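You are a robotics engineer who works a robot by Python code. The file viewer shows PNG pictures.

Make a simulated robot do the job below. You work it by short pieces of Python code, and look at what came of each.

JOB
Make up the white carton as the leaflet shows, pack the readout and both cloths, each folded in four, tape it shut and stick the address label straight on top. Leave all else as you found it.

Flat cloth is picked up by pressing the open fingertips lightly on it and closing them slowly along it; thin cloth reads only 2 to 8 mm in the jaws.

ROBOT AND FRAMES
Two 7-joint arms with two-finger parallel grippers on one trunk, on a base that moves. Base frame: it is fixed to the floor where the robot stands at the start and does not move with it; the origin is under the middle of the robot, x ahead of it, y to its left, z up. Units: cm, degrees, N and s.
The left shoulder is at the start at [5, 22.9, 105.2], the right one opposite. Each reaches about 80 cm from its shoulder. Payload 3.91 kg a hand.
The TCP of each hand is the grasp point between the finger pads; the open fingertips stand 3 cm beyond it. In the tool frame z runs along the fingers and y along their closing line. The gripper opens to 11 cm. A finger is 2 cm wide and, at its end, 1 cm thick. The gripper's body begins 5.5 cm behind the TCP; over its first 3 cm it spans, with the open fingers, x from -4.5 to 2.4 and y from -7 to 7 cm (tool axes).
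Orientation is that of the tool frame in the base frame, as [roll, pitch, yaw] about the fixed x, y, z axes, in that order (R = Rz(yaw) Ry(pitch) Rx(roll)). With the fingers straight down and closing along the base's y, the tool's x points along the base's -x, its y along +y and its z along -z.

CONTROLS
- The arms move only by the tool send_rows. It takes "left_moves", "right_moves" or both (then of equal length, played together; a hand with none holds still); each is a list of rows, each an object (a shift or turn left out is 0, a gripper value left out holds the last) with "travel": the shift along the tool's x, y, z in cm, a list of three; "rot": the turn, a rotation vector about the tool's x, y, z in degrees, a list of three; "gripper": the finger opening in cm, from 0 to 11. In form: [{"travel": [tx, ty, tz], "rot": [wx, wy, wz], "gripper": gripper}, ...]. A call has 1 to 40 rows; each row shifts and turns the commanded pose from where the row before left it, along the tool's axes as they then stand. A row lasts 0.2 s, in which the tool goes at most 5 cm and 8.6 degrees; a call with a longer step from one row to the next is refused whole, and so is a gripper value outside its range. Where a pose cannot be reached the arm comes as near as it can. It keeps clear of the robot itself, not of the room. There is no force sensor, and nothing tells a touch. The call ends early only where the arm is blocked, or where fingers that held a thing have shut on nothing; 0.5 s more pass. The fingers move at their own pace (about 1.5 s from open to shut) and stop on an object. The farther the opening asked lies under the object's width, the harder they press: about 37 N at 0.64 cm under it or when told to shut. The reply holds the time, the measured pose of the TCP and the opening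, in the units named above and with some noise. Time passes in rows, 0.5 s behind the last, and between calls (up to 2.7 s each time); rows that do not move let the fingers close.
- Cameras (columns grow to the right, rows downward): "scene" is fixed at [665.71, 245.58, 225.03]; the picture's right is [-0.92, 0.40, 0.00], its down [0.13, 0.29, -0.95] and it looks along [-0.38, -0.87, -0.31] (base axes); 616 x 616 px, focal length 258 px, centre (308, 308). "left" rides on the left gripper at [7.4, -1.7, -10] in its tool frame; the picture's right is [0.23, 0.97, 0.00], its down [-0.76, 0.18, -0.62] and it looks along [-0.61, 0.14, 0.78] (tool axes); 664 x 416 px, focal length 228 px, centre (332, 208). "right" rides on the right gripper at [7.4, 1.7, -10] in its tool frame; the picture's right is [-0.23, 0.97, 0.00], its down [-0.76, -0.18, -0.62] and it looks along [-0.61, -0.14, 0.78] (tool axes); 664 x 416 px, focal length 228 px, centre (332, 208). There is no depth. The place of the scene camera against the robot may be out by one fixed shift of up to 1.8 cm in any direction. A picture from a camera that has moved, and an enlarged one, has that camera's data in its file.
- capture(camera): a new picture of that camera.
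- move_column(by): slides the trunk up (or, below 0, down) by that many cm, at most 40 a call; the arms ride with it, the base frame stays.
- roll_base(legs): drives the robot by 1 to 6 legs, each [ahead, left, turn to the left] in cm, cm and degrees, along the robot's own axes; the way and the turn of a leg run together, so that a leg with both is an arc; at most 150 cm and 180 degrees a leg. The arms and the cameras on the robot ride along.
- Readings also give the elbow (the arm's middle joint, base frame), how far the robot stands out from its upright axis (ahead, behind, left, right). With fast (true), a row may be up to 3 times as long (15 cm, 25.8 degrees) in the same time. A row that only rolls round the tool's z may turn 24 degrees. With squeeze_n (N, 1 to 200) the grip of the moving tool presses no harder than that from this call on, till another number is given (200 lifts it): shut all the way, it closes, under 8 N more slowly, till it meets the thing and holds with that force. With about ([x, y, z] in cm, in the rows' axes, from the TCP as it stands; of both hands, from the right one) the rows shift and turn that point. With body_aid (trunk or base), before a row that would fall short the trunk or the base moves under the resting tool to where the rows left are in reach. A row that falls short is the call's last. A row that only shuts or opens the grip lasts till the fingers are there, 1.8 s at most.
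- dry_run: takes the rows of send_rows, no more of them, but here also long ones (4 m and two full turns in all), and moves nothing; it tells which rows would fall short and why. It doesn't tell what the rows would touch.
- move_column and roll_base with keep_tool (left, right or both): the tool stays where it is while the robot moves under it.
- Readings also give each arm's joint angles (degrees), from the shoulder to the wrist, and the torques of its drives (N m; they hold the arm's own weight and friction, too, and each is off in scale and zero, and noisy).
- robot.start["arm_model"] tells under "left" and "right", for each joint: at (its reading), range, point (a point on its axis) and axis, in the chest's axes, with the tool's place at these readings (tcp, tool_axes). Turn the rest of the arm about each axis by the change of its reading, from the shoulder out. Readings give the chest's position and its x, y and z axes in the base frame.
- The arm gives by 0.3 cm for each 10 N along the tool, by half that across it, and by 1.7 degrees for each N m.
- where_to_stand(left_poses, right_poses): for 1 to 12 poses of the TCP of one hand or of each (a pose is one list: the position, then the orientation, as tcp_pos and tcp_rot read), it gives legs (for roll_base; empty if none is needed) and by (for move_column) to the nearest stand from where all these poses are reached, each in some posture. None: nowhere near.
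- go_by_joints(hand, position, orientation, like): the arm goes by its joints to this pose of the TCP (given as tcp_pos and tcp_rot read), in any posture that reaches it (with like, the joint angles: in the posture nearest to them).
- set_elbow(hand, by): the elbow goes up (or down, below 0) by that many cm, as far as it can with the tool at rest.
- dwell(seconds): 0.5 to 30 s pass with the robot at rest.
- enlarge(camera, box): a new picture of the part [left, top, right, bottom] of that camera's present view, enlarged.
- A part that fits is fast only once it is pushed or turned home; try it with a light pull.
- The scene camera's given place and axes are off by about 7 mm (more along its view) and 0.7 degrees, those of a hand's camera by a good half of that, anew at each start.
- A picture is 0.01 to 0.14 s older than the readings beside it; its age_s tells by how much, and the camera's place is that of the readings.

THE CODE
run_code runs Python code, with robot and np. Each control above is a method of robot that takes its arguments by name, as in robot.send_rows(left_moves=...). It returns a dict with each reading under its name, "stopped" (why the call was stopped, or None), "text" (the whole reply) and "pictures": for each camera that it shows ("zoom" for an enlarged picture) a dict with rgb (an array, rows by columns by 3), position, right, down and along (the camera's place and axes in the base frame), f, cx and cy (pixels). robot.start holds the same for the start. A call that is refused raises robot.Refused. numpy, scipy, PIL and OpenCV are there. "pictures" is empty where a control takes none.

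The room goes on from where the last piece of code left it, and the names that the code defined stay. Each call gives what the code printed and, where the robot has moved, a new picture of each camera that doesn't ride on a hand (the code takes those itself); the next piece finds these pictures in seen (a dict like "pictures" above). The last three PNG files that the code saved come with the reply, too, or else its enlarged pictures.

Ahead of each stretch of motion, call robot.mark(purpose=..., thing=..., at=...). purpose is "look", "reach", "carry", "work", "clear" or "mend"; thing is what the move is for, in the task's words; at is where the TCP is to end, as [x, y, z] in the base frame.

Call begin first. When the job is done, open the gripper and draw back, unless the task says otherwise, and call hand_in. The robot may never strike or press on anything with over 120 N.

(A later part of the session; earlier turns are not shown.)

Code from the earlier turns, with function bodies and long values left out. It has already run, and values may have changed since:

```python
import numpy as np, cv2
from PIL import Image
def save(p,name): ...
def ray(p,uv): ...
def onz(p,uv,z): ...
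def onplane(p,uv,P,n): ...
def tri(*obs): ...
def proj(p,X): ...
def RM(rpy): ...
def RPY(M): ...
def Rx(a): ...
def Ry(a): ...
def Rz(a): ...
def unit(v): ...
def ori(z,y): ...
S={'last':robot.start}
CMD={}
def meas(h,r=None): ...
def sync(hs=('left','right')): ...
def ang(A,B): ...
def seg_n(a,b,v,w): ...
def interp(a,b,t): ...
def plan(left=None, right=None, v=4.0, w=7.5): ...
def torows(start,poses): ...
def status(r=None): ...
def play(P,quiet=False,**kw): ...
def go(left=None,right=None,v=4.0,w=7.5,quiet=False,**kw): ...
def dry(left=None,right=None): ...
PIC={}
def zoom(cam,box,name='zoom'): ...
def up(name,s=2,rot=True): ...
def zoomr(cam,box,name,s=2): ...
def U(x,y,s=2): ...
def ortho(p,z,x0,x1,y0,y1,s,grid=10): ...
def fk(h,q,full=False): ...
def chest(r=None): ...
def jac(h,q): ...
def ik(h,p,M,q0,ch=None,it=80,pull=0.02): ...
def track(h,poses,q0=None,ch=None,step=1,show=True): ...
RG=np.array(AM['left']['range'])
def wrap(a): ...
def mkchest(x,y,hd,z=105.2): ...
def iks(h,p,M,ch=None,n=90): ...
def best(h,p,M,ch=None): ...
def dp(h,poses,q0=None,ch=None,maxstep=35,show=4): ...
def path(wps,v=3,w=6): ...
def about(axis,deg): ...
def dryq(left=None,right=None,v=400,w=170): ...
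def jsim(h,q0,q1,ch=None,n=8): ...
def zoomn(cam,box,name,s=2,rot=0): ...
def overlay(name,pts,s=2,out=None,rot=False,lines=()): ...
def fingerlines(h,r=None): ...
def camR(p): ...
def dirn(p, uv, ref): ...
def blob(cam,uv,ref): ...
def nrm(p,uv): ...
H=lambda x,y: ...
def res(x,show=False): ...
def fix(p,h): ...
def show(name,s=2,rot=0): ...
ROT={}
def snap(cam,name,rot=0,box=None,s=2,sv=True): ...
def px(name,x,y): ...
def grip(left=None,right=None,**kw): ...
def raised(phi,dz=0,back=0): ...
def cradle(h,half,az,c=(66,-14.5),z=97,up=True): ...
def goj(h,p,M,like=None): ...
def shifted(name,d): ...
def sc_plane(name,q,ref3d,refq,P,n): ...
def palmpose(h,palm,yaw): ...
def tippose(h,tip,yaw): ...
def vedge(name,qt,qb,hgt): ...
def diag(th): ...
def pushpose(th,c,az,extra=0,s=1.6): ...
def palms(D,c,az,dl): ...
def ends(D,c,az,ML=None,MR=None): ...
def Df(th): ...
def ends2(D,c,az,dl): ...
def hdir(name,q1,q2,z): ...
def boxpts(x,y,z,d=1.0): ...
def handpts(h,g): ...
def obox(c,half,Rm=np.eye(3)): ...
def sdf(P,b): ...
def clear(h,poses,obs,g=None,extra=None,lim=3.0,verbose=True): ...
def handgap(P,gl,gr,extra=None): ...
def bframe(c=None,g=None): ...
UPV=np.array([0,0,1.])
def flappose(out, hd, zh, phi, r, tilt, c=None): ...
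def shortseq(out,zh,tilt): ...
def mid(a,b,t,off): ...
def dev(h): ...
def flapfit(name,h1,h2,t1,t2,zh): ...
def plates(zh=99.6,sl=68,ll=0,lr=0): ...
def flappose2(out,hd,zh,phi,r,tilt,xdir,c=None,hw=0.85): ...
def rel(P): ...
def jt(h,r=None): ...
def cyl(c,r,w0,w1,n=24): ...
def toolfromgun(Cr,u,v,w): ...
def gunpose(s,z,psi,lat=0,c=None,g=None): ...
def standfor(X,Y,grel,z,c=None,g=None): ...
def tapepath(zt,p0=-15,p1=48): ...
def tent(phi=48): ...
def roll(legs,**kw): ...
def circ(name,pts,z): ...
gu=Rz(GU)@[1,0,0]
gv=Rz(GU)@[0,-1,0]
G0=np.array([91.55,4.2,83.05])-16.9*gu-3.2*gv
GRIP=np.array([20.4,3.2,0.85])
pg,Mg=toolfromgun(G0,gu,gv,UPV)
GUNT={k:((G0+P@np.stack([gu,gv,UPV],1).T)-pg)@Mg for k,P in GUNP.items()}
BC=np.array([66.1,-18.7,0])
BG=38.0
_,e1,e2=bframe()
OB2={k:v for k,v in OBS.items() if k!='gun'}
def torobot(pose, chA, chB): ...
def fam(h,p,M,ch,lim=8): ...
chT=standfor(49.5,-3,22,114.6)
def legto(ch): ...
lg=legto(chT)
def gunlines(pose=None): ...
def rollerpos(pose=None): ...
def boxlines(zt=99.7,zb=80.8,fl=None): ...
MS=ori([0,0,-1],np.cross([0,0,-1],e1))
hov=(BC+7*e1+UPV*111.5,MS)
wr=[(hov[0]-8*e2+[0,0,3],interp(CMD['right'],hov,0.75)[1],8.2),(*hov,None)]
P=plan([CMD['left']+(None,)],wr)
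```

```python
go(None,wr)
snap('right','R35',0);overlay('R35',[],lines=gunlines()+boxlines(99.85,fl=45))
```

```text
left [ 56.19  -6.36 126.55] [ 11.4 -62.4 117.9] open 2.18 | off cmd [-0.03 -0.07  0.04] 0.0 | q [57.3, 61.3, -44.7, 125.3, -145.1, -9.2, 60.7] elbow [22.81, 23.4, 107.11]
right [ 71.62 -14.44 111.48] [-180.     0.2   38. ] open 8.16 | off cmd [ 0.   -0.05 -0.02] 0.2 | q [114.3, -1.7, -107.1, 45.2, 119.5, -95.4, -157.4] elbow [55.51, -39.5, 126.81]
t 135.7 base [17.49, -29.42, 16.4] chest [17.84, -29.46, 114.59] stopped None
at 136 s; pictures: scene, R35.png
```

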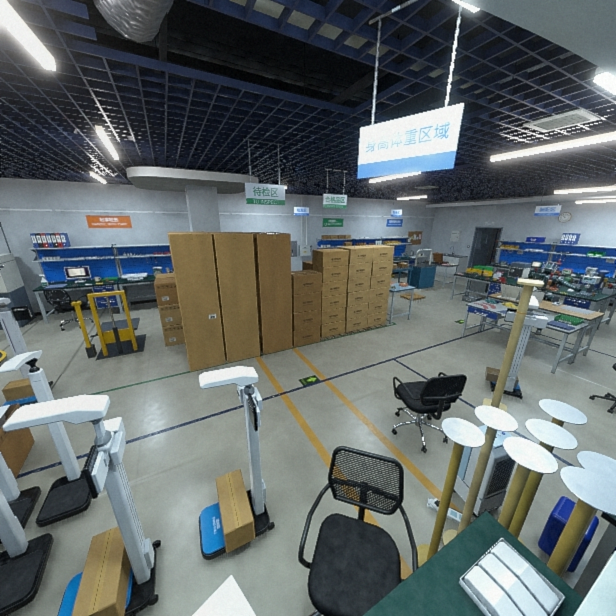

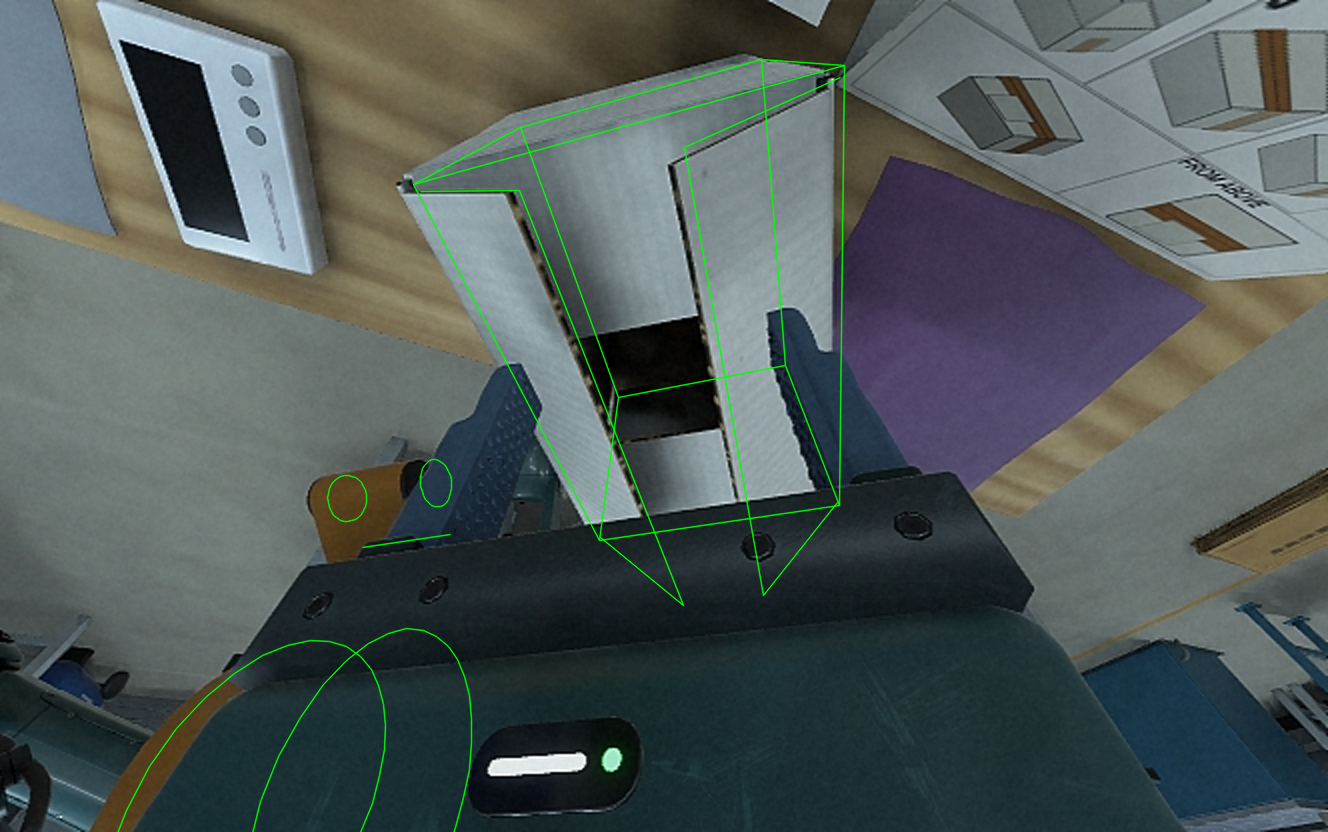

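```python
snap('right','R35z',0,box=[135,205,255,290]);snap('right','R35b',0,box=[180,20,440,270])
show('R34z',2)
im=PIC['R34z']['rgb'][190:270,30:130].astype(np.uint8);Image.fromarray(im).resize((1000,800),Image.BICUBIC).save('o1.png')
```

```text
at 136 s; pictures: R35b.png, R34z.png, o1.png
```

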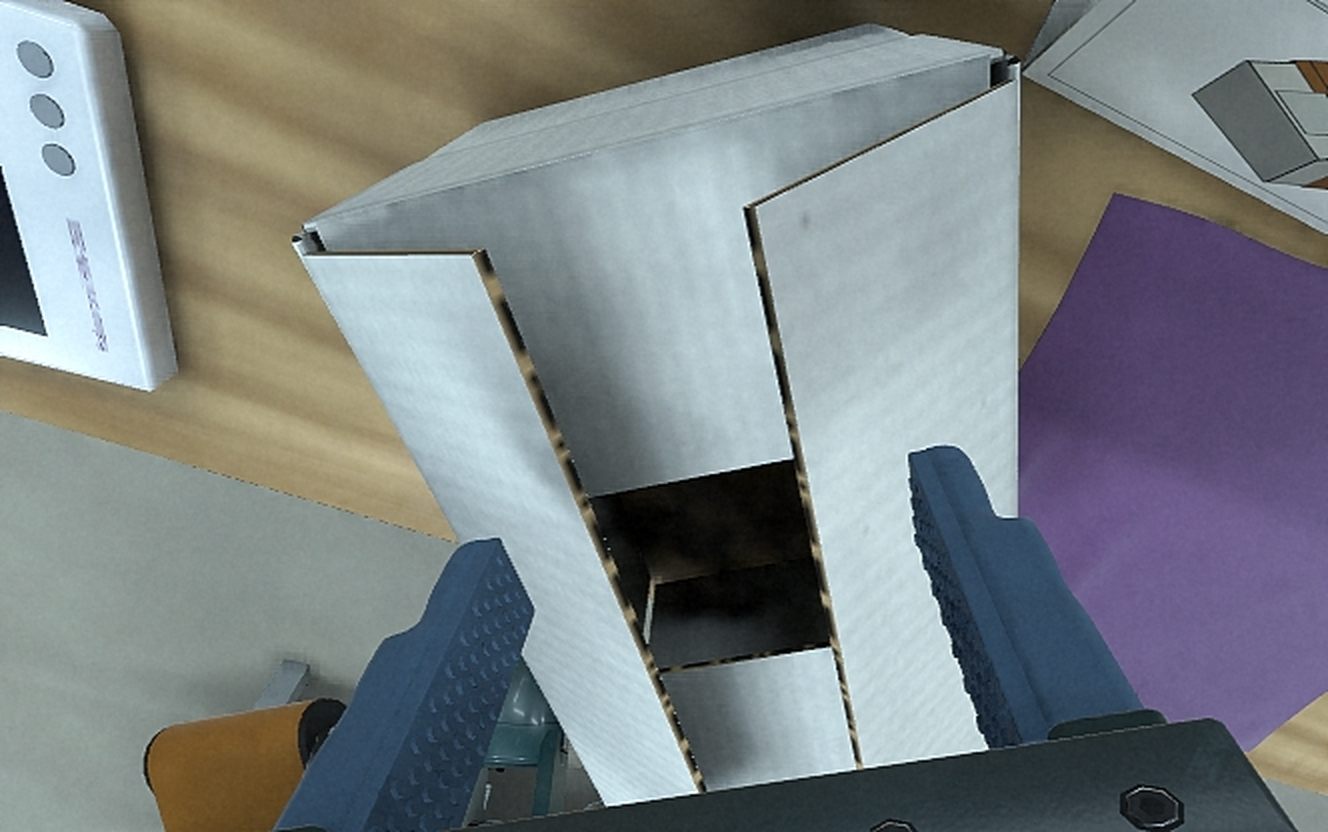

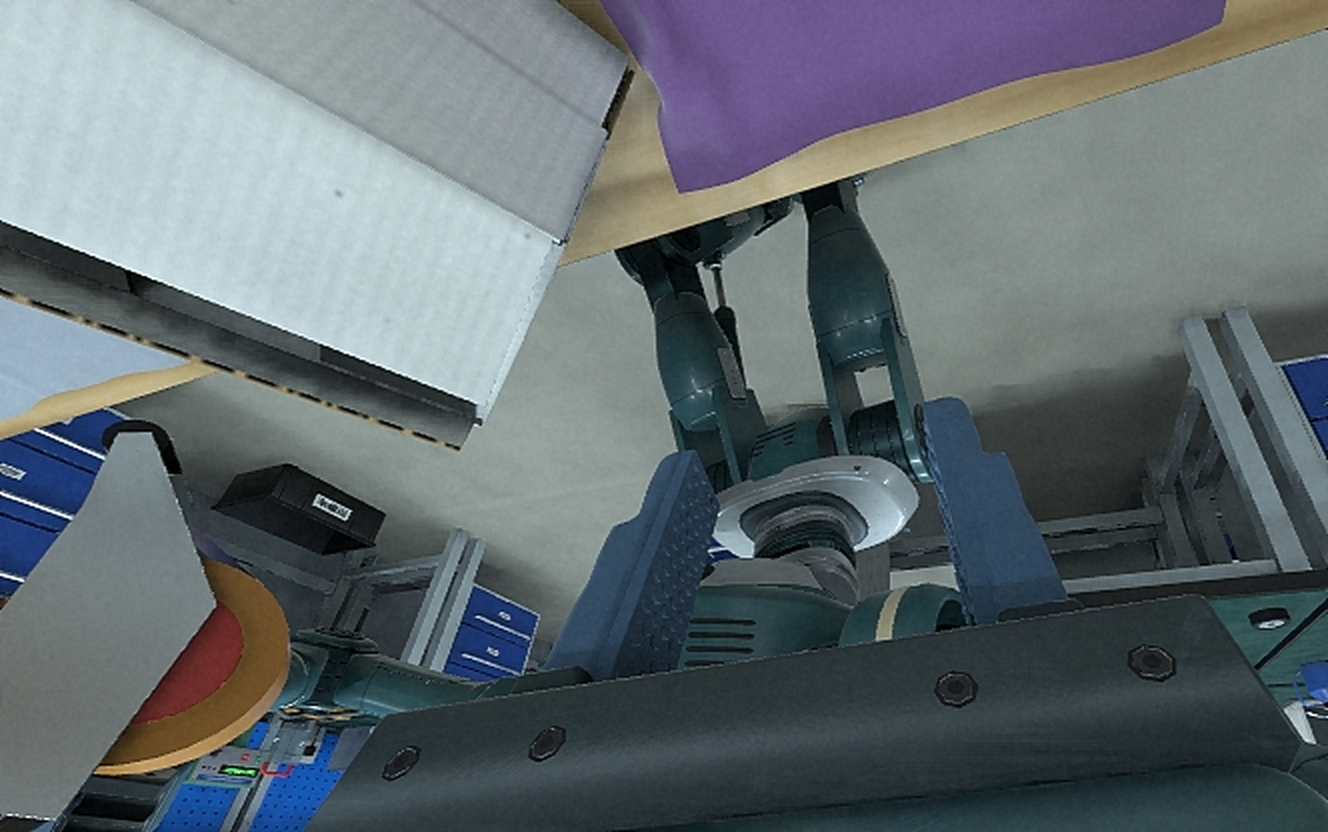

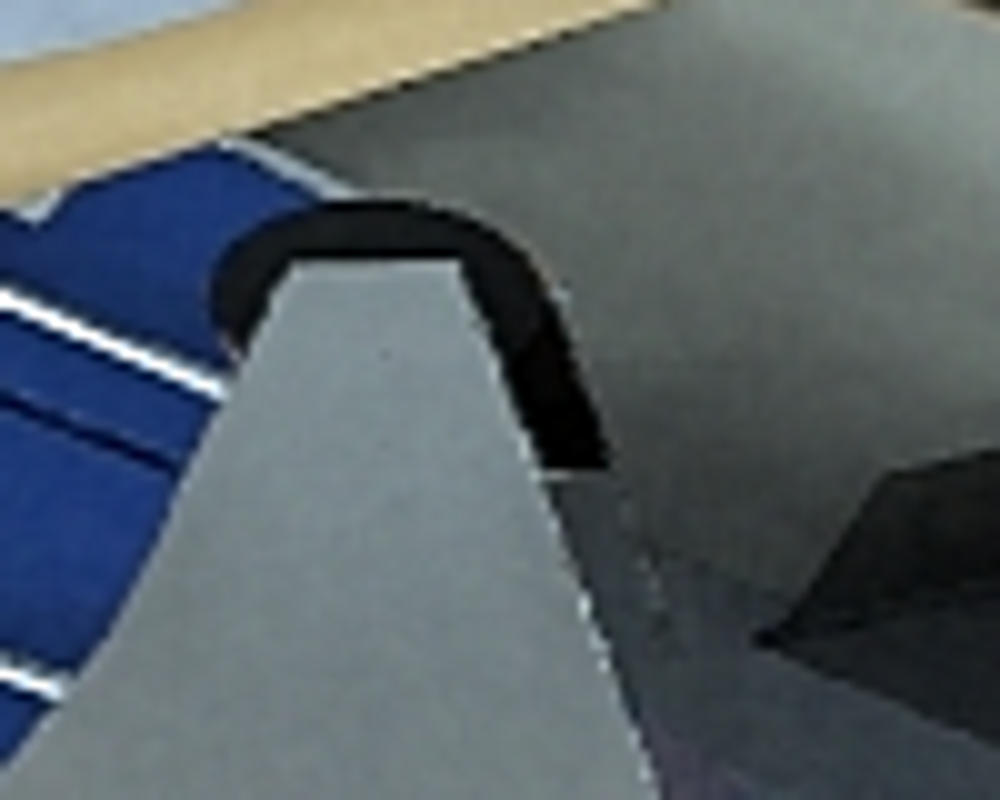

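```python
import inspect
status()
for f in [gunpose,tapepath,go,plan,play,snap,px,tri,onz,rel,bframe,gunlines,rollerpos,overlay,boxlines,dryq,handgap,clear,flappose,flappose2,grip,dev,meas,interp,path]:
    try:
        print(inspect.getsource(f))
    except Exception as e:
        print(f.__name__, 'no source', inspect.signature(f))
print(BC,BG,e1,e2,MS)
print(list(PIC.keys())[-15:])
```

```text
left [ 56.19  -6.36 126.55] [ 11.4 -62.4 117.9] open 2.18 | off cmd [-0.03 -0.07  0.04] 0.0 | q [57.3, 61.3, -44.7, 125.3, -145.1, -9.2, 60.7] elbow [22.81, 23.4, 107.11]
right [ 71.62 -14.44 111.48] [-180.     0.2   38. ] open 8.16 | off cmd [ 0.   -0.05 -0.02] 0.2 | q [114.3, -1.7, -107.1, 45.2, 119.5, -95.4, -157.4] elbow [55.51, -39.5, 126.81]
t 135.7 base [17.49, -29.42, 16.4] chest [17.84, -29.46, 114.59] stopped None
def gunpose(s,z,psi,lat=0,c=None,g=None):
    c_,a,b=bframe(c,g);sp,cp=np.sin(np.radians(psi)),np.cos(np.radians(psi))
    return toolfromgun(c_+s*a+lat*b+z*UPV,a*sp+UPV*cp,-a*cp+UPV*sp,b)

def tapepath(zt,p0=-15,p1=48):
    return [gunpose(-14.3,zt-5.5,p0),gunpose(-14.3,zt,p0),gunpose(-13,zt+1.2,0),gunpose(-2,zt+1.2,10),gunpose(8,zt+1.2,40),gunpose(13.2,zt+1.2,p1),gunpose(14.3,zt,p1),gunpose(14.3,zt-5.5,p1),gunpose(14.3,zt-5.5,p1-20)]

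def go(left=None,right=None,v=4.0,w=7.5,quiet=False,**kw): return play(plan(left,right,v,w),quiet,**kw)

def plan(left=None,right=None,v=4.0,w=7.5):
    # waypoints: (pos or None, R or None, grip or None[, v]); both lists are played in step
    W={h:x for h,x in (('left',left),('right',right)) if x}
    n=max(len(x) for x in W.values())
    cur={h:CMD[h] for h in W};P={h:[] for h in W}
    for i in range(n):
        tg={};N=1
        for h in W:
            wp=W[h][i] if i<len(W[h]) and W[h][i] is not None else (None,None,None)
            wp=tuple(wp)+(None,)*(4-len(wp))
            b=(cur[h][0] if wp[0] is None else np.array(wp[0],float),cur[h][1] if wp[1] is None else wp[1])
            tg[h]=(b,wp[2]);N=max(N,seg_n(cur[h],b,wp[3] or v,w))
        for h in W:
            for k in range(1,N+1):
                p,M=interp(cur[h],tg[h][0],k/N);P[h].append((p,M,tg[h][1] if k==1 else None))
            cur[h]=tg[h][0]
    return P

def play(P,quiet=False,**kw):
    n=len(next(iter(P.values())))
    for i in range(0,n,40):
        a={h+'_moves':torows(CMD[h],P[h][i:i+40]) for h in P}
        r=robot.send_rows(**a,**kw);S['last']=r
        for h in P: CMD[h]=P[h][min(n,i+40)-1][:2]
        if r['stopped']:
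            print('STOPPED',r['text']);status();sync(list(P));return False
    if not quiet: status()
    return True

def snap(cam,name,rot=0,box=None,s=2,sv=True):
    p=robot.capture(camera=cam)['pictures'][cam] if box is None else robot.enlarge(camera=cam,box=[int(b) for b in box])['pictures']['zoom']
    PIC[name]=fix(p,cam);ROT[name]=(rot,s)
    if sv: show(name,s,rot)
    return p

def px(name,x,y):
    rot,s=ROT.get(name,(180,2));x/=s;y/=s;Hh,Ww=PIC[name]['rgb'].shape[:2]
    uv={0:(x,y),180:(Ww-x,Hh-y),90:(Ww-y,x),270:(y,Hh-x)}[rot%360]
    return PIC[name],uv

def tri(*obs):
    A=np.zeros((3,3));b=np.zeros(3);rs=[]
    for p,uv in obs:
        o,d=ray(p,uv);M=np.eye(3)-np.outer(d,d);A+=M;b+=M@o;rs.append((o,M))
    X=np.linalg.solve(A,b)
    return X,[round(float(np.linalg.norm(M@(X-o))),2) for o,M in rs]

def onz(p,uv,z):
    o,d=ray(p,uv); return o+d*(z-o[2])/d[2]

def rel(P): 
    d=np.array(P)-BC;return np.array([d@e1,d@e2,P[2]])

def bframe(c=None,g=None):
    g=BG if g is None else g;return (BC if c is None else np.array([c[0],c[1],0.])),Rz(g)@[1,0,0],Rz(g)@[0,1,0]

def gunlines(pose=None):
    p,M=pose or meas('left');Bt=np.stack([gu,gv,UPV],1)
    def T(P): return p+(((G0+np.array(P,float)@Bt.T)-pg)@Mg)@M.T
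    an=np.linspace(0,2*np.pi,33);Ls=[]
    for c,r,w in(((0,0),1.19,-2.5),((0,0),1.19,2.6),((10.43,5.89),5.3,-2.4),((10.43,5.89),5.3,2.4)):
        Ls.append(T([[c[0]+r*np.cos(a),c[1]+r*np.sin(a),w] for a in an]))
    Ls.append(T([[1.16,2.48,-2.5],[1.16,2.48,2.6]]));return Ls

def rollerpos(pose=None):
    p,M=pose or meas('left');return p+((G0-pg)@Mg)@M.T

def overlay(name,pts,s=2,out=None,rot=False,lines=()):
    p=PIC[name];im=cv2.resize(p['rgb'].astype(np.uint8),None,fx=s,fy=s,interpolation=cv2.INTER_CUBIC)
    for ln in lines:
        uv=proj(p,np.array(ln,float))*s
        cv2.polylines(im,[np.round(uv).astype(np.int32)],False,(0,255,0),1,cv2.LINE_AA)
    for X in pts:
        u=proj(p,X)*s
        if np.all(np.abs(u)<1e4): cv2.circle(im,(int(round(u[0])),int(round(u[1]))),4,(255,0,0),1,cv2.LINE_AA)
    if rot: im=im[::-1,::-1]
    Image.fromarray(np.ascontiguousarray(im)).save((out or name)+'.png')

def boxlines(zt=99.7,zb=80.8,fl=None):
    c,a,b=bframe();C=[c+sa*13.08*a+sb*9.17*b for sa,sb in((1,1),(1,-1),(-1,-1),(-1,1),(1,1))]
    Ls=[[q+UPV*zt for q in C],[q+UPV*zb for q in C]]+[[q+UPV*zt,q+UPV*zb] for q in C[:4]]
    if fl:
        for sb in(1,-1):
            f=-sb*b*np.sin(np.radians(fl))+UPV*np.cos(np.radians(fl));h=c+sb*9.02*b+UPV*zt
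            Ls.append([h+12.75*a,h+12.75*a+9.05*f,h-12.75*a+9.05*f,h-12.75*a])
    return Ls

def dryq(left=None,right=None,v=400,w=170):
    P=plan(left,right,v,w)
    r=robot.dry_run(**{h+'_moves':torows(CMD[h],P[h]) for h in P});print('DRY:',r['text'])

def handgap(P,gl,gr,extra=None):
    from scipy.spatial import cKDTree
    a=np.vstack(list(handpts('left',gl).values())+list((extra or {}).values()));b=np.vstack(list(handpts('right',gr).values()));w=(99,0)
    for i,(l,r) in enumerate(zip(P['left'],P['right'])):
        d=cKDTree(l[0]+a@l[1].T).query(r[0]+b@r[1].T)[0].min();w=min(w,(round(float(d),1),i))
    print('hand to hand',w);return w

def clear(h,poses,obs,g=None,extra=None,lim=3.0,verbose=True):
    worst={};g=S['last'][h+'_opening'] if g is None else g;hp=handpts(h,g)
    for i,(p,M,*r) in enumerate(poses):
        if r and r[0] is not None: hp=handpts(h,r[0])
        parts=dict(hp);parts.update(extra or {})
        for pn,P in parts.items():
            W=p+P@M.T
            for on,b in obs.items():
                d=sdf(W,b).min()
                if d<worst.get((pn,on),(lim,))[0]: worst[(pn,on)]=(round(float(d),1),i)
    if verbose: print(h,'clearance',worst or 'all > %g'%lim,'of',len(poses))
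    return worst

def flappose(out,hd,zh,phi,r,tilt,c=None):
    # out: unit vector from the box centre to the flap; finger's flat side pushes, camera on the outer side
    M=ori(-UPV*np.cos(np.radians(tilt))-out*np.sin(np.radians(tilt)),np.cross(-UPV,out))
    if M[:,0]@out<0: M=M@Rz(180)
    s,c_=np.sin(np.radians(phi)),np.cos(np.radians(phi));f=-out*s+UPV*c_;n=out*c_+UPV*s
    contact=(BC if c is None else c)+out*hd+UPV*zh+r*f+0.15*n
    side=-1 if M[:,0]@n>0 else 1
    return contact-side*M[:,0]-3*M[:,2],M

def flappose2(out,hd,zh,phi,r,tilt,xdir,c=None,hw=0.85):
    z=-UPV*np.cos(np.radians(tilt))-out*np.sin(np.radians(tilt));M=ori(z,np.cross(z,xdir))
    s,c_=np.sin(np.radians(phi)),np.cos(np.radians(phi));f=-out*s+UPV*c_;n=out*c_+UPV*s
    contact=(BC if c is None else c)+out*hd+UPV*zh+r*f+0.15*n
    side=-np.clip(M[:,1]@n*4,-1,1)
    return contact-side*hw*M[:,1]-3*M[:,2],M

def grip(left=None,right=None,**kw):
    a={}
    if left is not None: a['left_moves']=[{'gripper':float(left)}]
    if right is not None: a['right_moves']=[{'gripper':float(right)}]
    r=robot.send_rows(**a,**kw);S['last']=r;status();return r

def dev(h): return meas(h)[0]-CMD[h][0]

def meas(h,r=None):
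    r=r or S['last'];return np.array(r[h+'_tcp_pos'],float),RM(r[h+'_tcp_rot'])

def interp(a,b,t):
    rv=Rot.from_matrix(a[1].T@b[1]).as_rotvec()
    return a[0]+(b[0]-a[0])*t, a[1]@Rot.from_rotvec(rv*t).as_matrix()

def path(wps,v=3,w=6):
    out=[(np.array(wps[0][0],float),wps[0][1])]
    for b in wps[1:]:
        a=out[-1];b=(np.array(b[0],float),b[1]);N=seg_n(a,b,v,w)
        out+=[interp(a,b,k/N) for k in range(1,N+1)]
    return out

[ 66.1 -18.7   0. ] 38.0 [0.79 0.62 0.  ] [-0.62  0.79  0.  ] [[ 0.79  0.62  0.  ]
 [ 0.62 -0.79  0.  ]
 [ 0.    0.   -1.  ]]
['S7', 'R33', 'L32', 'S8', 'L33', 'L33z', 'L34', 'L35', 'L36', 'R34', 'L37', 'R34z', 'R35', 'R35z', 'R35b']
at 136 s; pictures: none, as the robot has not moved
```

```python
snap('right','R36',0);snap('left','L38',0);snap('scene','S9',0,box=[500,270,580,350],s=1)
print(rollerpos(), rel(rollerpos()))
print(G0,pg,Mg,gu,gv)
```

```text
[ 57.78  -6.25 105.94] [  1.11  14.93 105.94]
[74.37  3.31 83.05] [94.95  5.03 83.9 ] [[ 0.87  0.24  0.44]
 [ 0.21 -0.97  0.11]
 [ 0.45 -0.   -0.89]] [0.97 0.24 0.  ] [ 0.24 -0.97  0.  ]
at 136 s; pictures: R36.png, L38.png, S9.png
```

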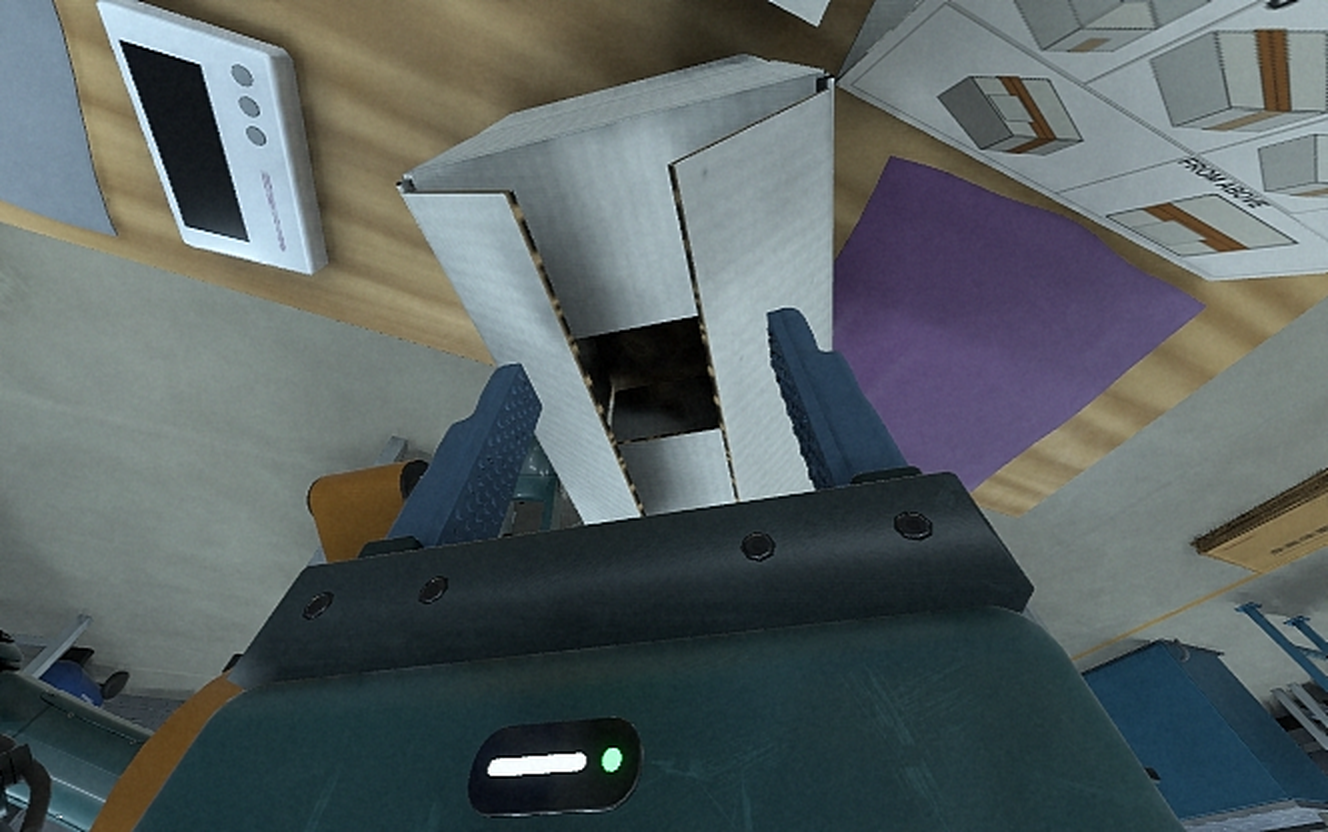

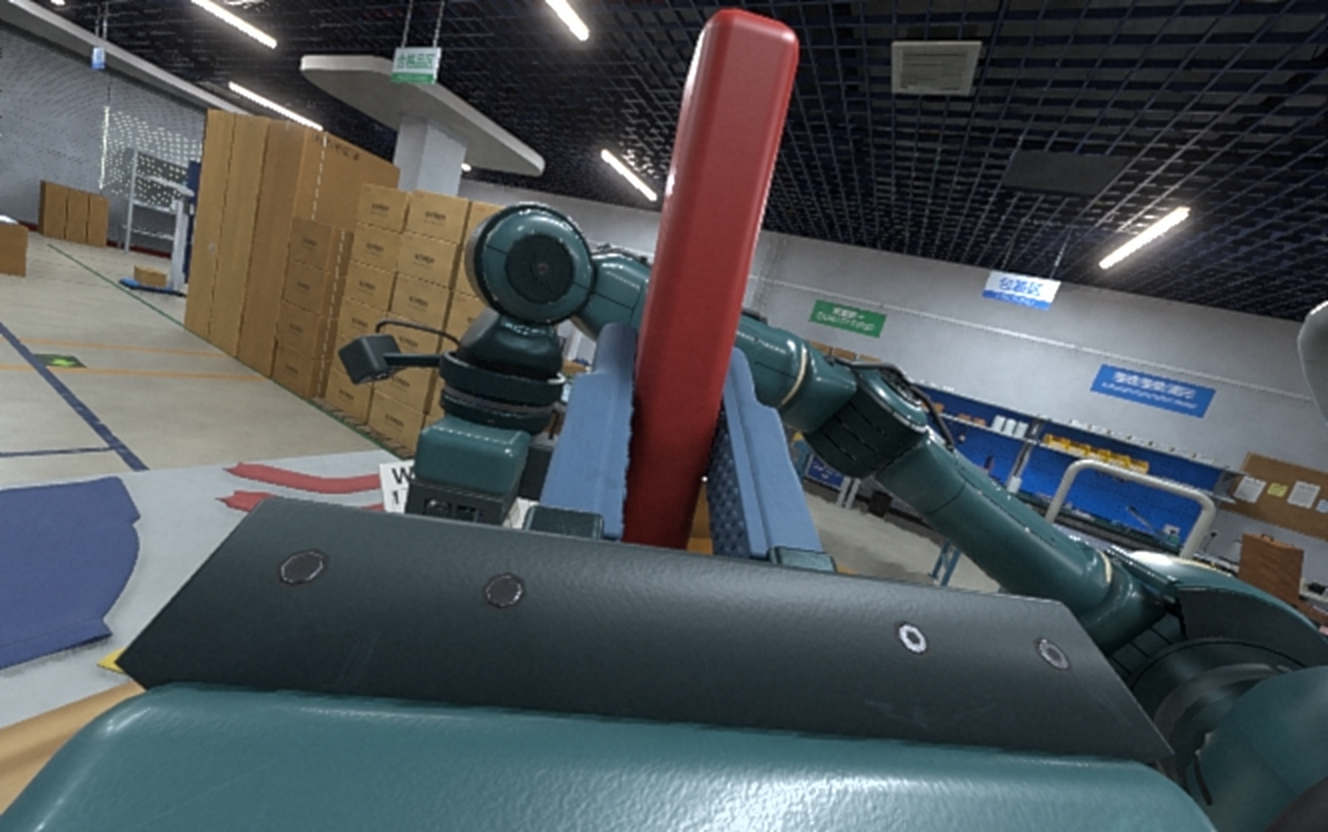

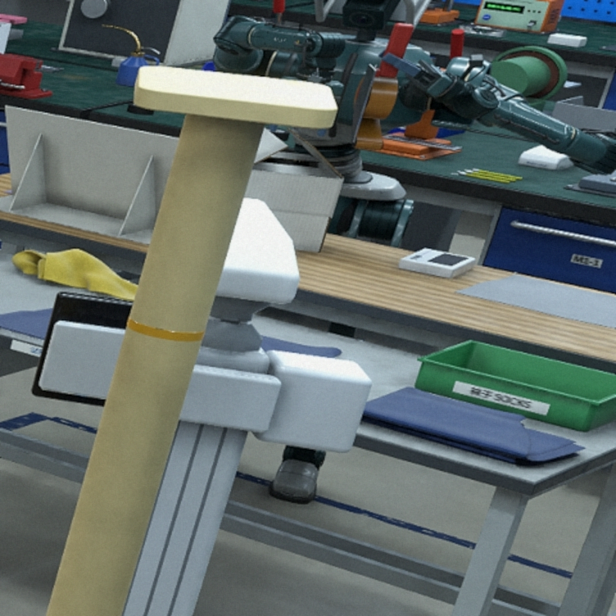

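```python
snap('right','R36z',0,box=[140,190,260,310],s=2)
overlay('R36z',[],s=2,out='o1',lines=gunlines())
overlay('R35b',[],s=2,out='o2',lines=gunlines()+boxlines(99.85,80.8,45))
overlay('R34z',[],s=2,out='o3',lines=gunlines()+boxlines(99.85,80.8,45))
for n in ['R34z','R35b','R36z']: print(n,PIC[n]['position'],PIC[n]['rgb'].shape,PIC[n]['f'])
```

```text
R34z [ 74.74 -52.15 125.65] (416, 664, 3) 287.5
R35b [ 79.51 -11.44 121.79] (416, 664, 3) 379.4
R36z [ 79.51 -11.44 121.79] (416, 664, 3) 790.5
at 136 s; pictures: o1.png, o2.png, o3.png
```

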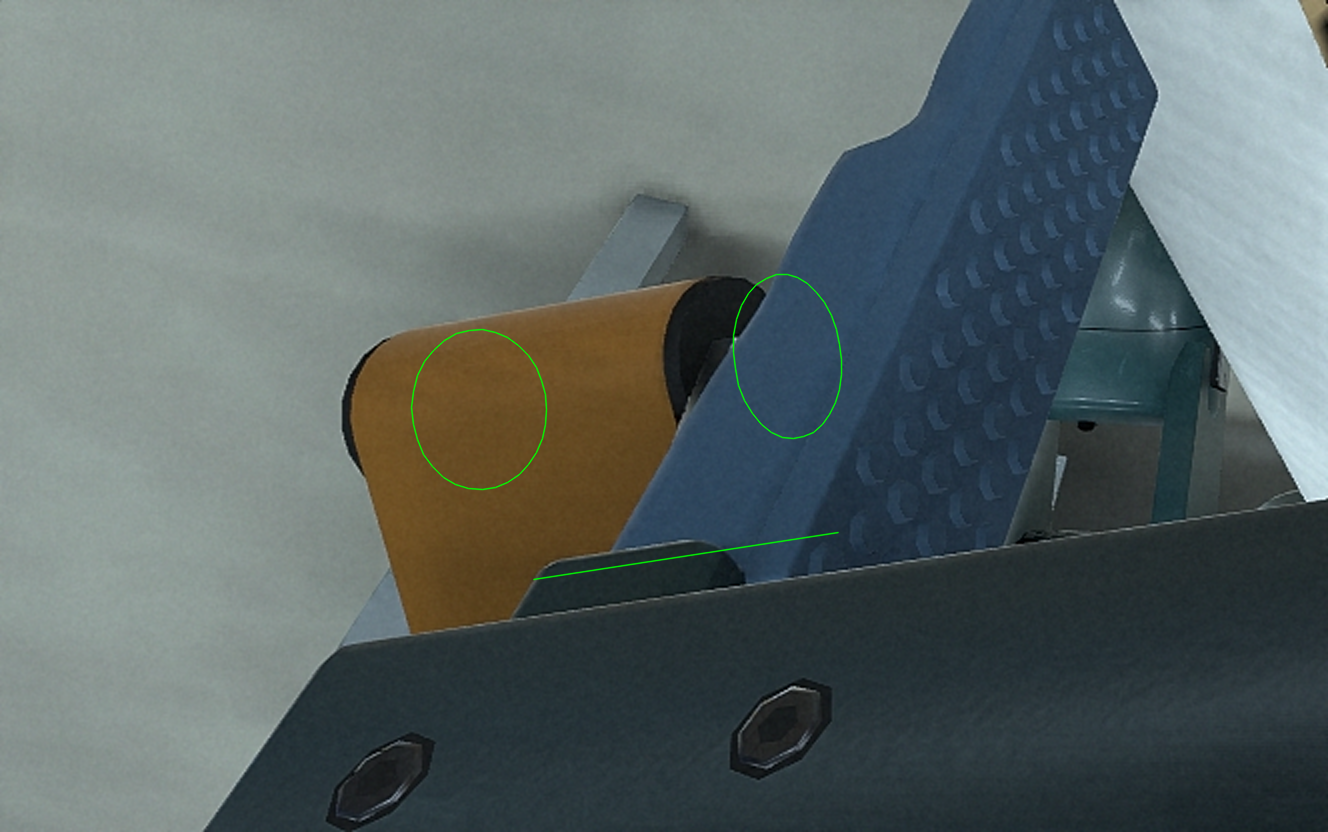

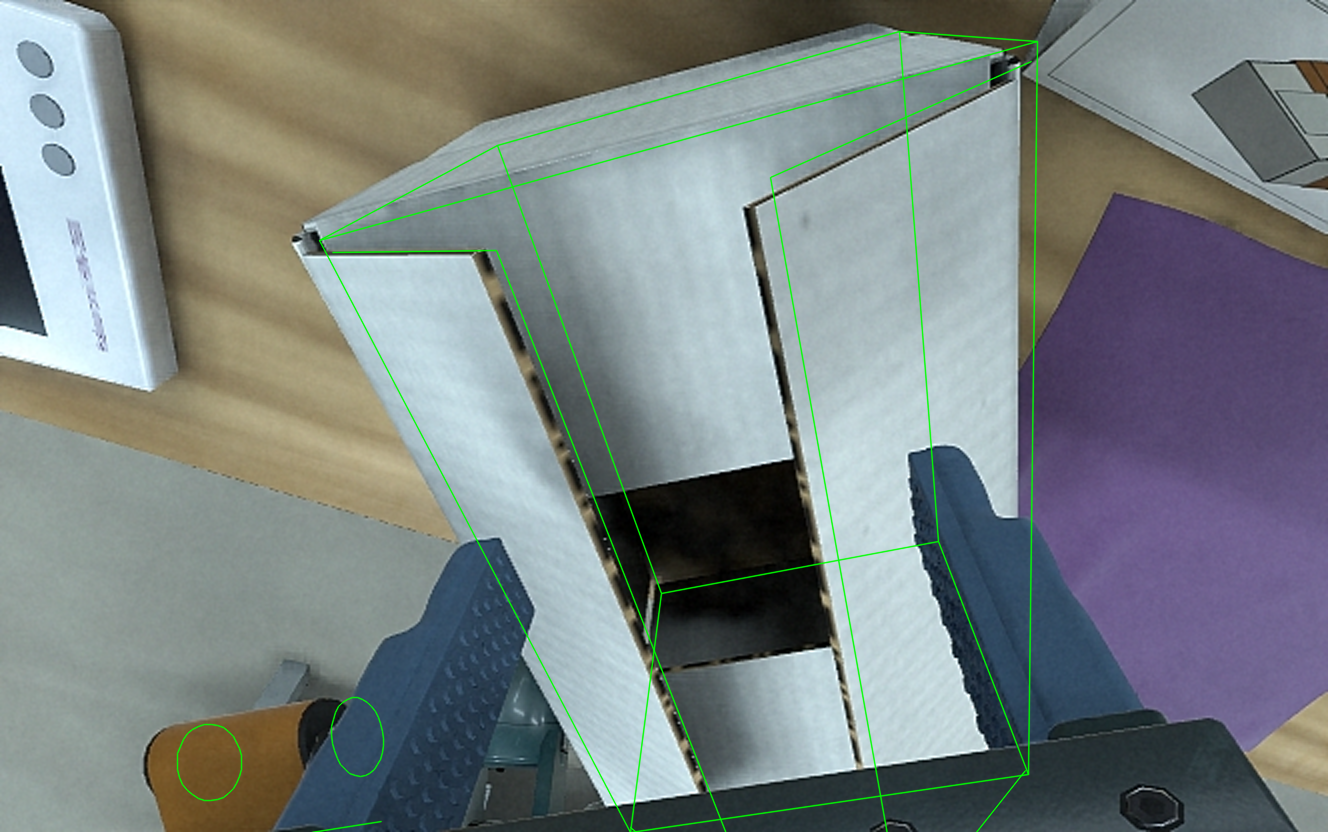

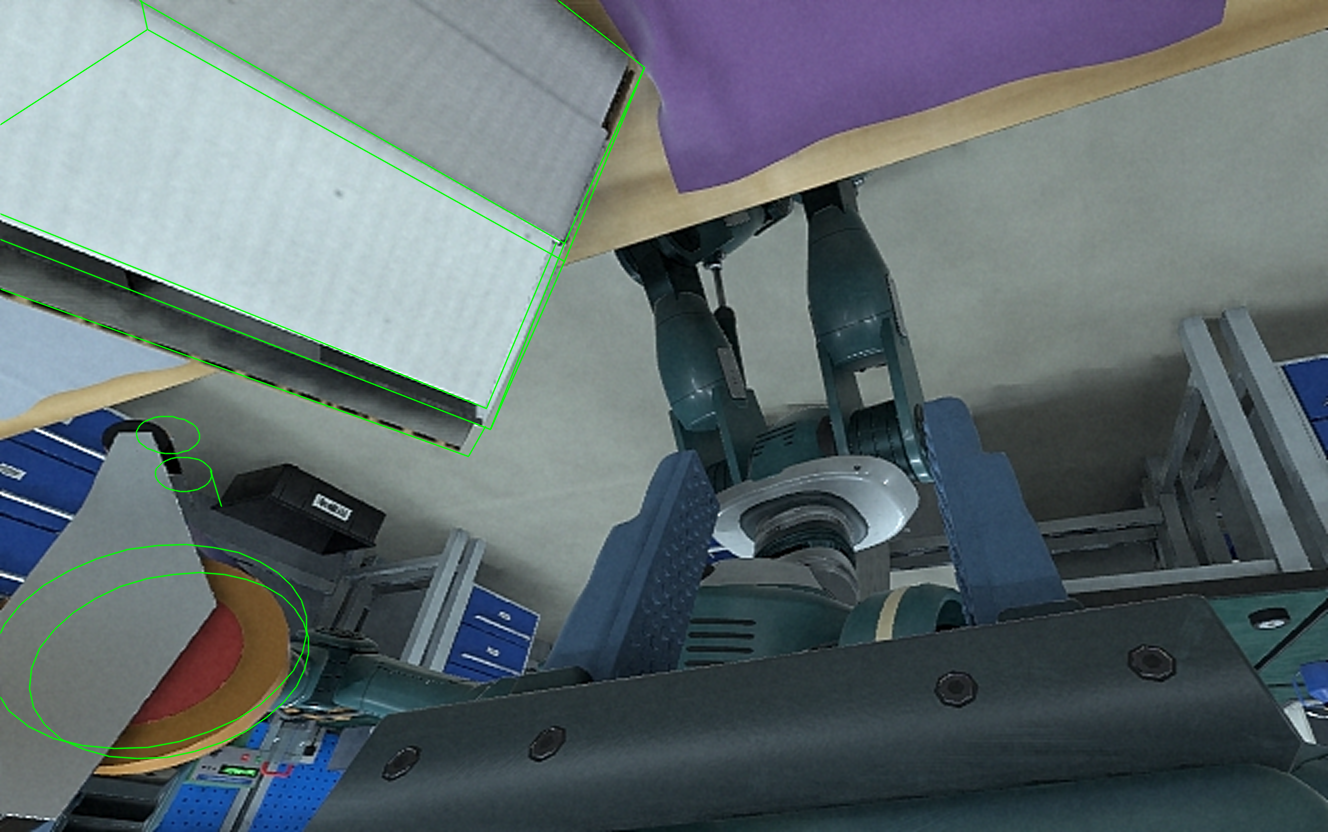

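```python
ROT['R34z']=(0,2);ROT['R35b']=(0,2)
X1,r1=tri(px('R34z',136,440),px('R36z',722,355));X2,r2=tri(px('R34z',151,476),px('R36z',411,411))
print(X1,r1,rel(X1),X2,r2,rel(X2),np.linalg.norm(X1-X2))
print('model',rel(rollerpos()))
for q in [(298,240),(1012,63),(310,222),(1000,50)]: print(q,rel(onz(*px('R35b',*q),99.85)))
for q in [(481,253),(701,790),(751,208),(858,767)]:
    print(q,[rel(onz(*px('R35b',*q),z)) for z in (105.6,106.3)])
print(rel(onz(*px('R34z',562,243),99.85)), rel(onz(*px('R34z',641,66),80.8)))
for q in [(490,121),(868,24)]: print(q,rel(onz(*px('R35b',*q),80.8)))
```

```text
[ 59.99  -7.55 106.78] [0.0, 0.0] [  2.06  12.55 106.78] [ 57.14  -3.75 106.82] [0.08, 0.08] [  2.15  17.29 106.82] 4.748038864983398
model [  1.11  14.93 105.94]
(298, 240) [13.2   9.72 99.85]
(1012, 63) [12.8  -8.6  99.85]
(310, 222) [13.51  9.18 99.85]
(1000, 50) [13.11 -8.33 99.85]
(481, 253) [array([ 12.67,   3.15, 105.6 ]), array([ 12.77,   2.91, 106.3 ])]
(701, 790) [array([ -4.09,   3.1 , 105.6 ]), array([ -3.26,   2.86, 106.3 ])]
(751, 208) [array([ 12.24,  -2.18, 105.6 ]), array([ 12.36,  -2.19, 106.3 ])]
(858, 767) [array([ -4.13,  -2.1 , 105.6 ]), array([ -3.3 ,  -2.12, 106.3 ])]
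[-13.    -9.14  99.85] [-12.88  -9.1   80.8 ]
(490, 121) [14.03  9.11 80.8 ]
(868, 24) [13.6  -7.93 80.8 ]
at 136 s; pictures: none, as the robot has not moved
```

```python
GRIP0=list(GRIP);G00=G0.copy()
GRIP=[20.4,4.0,0.85];G0=G00-0.8*gv
print(rel(rollerpos()))
LAT=0.2
def gp(s,z,psi,lat=None): return gunpose(s,z,psi,LAT if lat is None else lat)
ZT=99.5
app=[gp(-10,105,-5,6),gp(-16.5,101,-12,1),gp(-16.5,ZT-5.5,-15)]
run=[gp(-14.3,ZT-5.5,-15),gp(-14.3,ZT,-15),gp(-13,ZT+1.2,-12),gp(-4,ZT+1.2,-8),gp(8,ZT+1.2,40),gp(13.2,ZT+1.2,50),gp(14.3,ZT,50),gp(14.3,ZT-5.5,50),gp(14.3,ZT-5.5,25)]
dryq(left=[(p,M,None) for p,M in app+run])
for j in robot.start['arm_model']['left']['joints'] if 'joints' in robot.start['arm_model']['left'] else []: print(j['range'])
```

```text
[  1.9   14.93 105.87]
DRY: every row is in reach
at 136 s; pictures: scene
```

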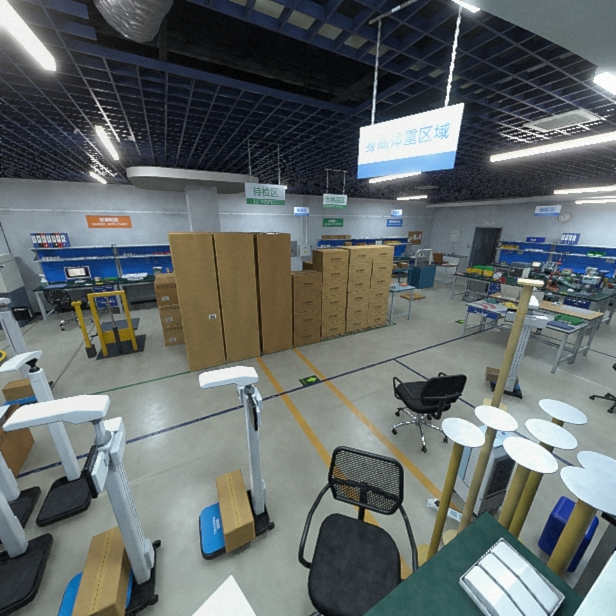

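```python
pp=path([CMD['left']]+app+run)
o=dp('left',pp,q0=S['last']['left_joints'] if 'left_joints' in S['last'] else None)
print([k for k in S['last'].keys()])
c0,C=chest()
for p,M in app+run[:1]:
    R_=rollerpos((p,M));L=gunlines((p,M));u=(np.mean(L[2],0)+np.mean(L[3],0))/2
    he=p+8.9*(np.cos(np.radians(27))*M[:,0]+np.sin(np.radians(27))*M[:,2])
    print('tcp',np.round(C.T@(p-c0)),'roll',np.round(C.T@(u-c0)),'handle end',np.round(C.T@(he-c0)))
print(GUNT.keys() if isinstance(GUNT,dict) else GUNT.shape)
```

```text
left way found, least margin 1
   0 [ 56.  -6. 127.] [ 130.   64. -129.  125.  -93.  -40.   23.] [ 21.  23. 123.] 18
   4 [ 52. -16. 126.] [ 136.   48. -134.  137.  -68.  -52.   -7.] [ 26.  20. 129.] 7
   8 [ 48. -25. 124.] [ 134.   27. -129.  143.  -50.  -70.  -29.] [ 33.  12. 133.] 1
   12 [ 45. -33. 118.] [ 123.    5. -126.  141.  -47.  -85.  -48.] [ 42.   2. 130.] 3
   16 [ 47. -32. 115.] [ 121.    4. -131.  137.  -52.  -86.  -46.] [ 42.   2. 130.] 7
   20 [ 53. -28. 120.] [ 125.   19. -130.  132.  -56.  -70.  -31.] [ 38.   9. 131.] 12
   24 [ 61. -21. 120.] [ 114.   32. -123.  118.  -68.  -55.  -10.] [ 37.  15. 125.] 24
   28 [ 71. -14. 119.] [ 113.   31. -126.  101.  -71.  -51.   20.] [ 37.  15. 124.] 21
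   32 [ 80.  -7. 119.] [ 109.   28. -126.   79.  -78.  -43.   54.] [ 39.  14. 123.] 21
   36 [ 87.  -1. 116.] [  99.   19. -125.   50.  -96.  -41.   88.] [ 43.  10. 118.] 22
   40 [ 84.  -3. 112.] [  96.   21. -125.   56.  -92.  -49.   70.] [ 42.  11. 116.] 22
   43 [ 81.  -6. 114.] [ 100.   24. -126.   68.  -91.  -53.   51.] [ 41.  13. 118.] 21
['stopped', 'text', 'clock', 'left_tcp_pos', 'left_tcp_rot', 'left_opening', 'left_joint angles', 'left_joint torques', 'left_elbow', 'right_tcp_pos', 'right_tcp_rot', 'right_opening', 'right_joint angles', 'right_joint torques', 'right_elbow', "right joints allow a turn about the tool's z of", 'trunk travel left (down, up)', 'robot x, y, heading', 'stands out', 'chest position', 'chest axes', 'pictures']
tcp [32. -3. 10.] roll [32. -4.  0.] handle end [31. -3. 19.]
tcp [ 26. -10.   6.] roll [ 26. -11.  -4.] handle end [ 24. -11.  14.]
tcp [ 25. -12.  -2.] roll [ 26. -12. -12.] handle end [ 23. -12.   7.]
tcp [ 27. -11.  -2.] roll [ 28. -11. -12.] handle end [ 25. -12.   7.]
dict_keys(['roller', 'roll', 'blade', 'plate', 'handle'])
at 136 s; pictures: none, as the robot has not moved
```

```python
BR=BC+0.5*e2
def rp(s,lat,ztip): return BR+s*e1+lat*e2+(ztip+3)*UPV
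robot.mark(purpose='work',thing='long bottom flaps of the carton',at=[float(x) for x in rp(7,0,100.0)])
R=[(rp(7,0,105.1),MS,7.8,2),(rp(7,0,103.6),MS,5.5,0.8),(rp(7,0,101.9),MS,4.5,0.9),(rp(7,0,100.2),MS,None,0.9)]
l0=CMD['left'];l1=gp(-9,105,-5,12)
L=[interp(l0,l1,t)+(None,) for t in(0.25,0.5,0.75,1)]
go(left=L,right=R)
snap('right','R37',0);snap('scene','S10',0,box=[520,275,570,325],s=1)
```

```text
left [ 48.46 -15.61 125.31] [ -6.8 -62.6 133.6] open 2.18 | off cmd [1.9  2.05 0.34] 1.9 | q [42.3, 45.8, -32.1, 143.8, -141.6, 12.1, 37.8] elbow [26.01, 19.11, 99.21]
right [ 71.21 -13.97 104.44] [-179.9   -0.3   38. ] open 4.44 | off cmd [-0.1   0.03  1.24] 0.3 | q [109.3, 0.8, -109.5, 53.8, 116.8, -86.5, -153.1] elbow [56.91, -40.51, 124.19]
t 137.5 base [17.49, -29.42, 16.4] chest [17.76, -29.43, 114.58] stopped None
at 137 s; pictures: scene, R37.png, S10.png
```

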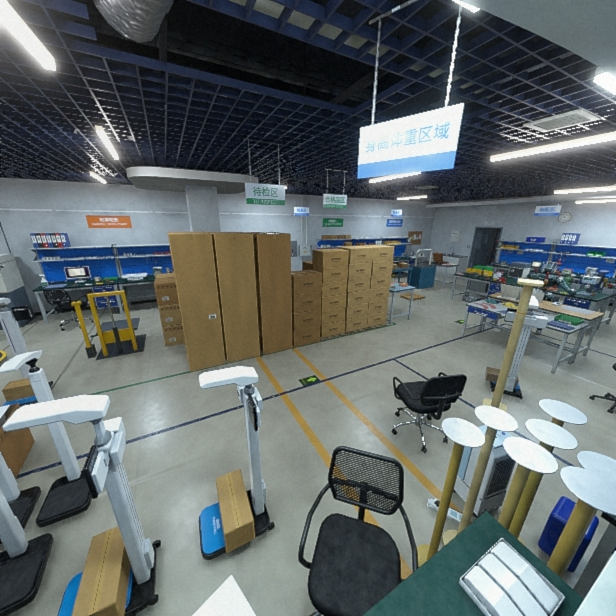

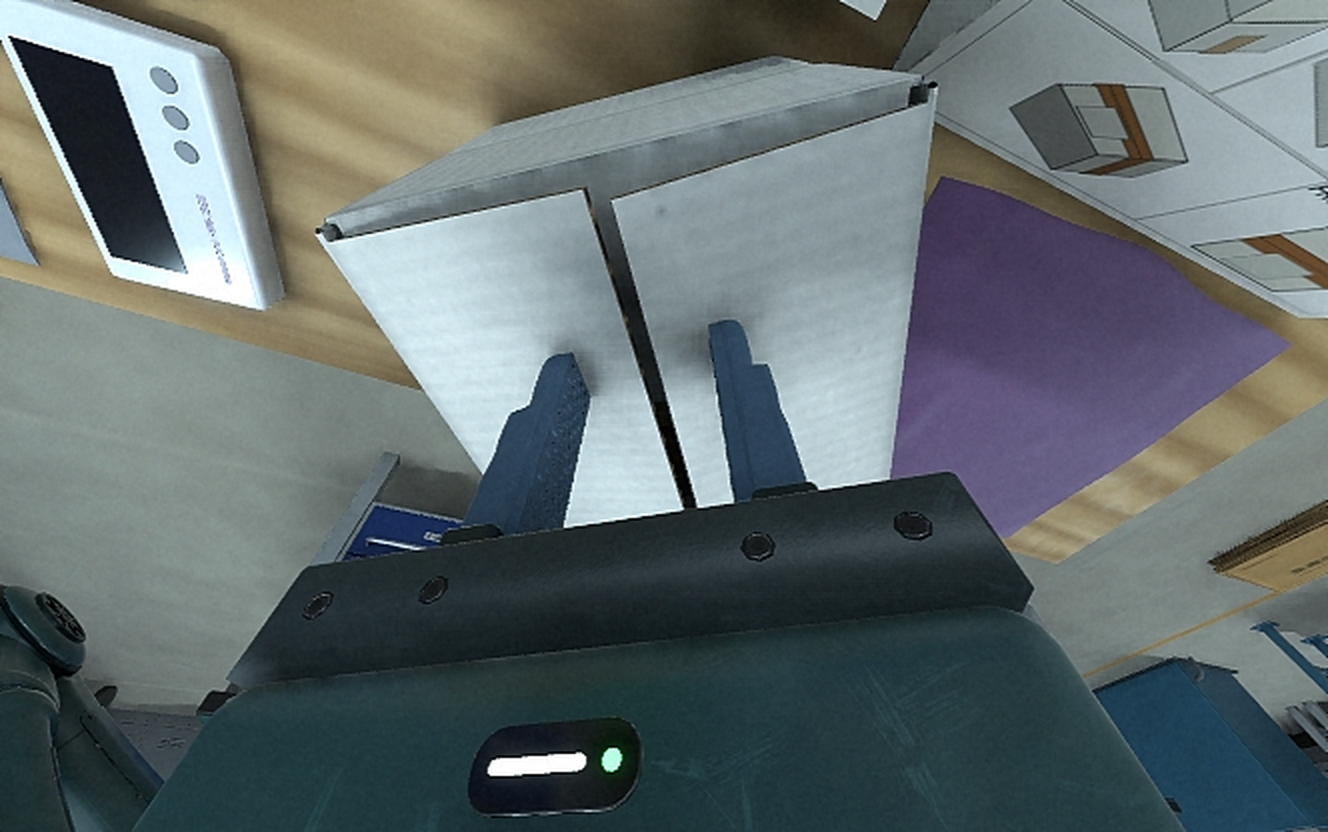

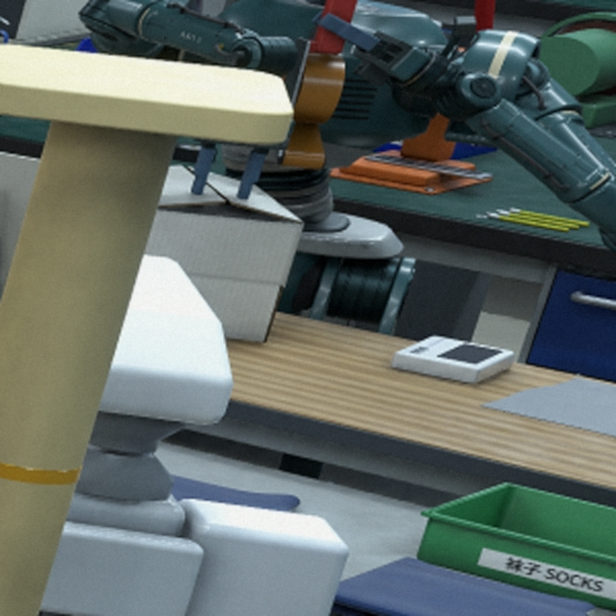

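```python
print(S['last']['text']); print(RG)
```

```text
clock: 137.5
left_tcp_pos: [48.46, -15.61, 125.31]
left_tcp_rot: [-6.8, -62.6, 133.6]
left_opening: 2.18
left_joint angles: [42.3, 45.8, -32.1, 143.8, -141.6, 12.1, 37.8]
left_joint torques: [6.37, 2.36, 5.75, 1.42, -0.49, -1.15, 0.16]
left_elbow: [26.01, 19.11, 99.21]
left hand out of reach, approached as far as the arm can: row 7 (row 7: joint 4 at its end (1 is at the shoulder); short by 1.1 cm and 1.0 degrees)
right_tcp_pos: [71.21, -13.97, 104.44]
right_tcp_rot: [-179.9, -0.3, 38.0]
right_opening: 4.44
right_joint angles: [109.3, 0.8, -109.5, 53.8, 116.8, -86.5, -153.1]
right_joint torques: [11.86, 2.0, 1.7, -0.86, -0.26, -0.13, -0.08]
right_elbow: [56.91, -40.51, 124.19]
left joints allow a turn about the tool's z of: [230.0, -190.0]
right joints allow a turn about the tool's z of: [340.0, -20.0]
trunk travel left (down, up): [-36.6, 13.7]
robot x, y, heading: [17.49, -29.42, 16.4]
stands out: [65.0, 30.0, 51.0, 30.0]
chest position: [17.76, -29.43, 114.58]
chest axes: [[0.961, 0.2764, 0.0005], [-0.2764, 0.961, -0.0002], [-0.0005, 0.0001, 1.0]]
[[ -66.  170.]
 [ -23.  147.]
 [-147.  147.]
 [   2.  144.]
 [-164.  164.]
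 [-115.  115.]
 [-172.  172.]]
at 137 s; pictures: none, as the robot has not moved
```

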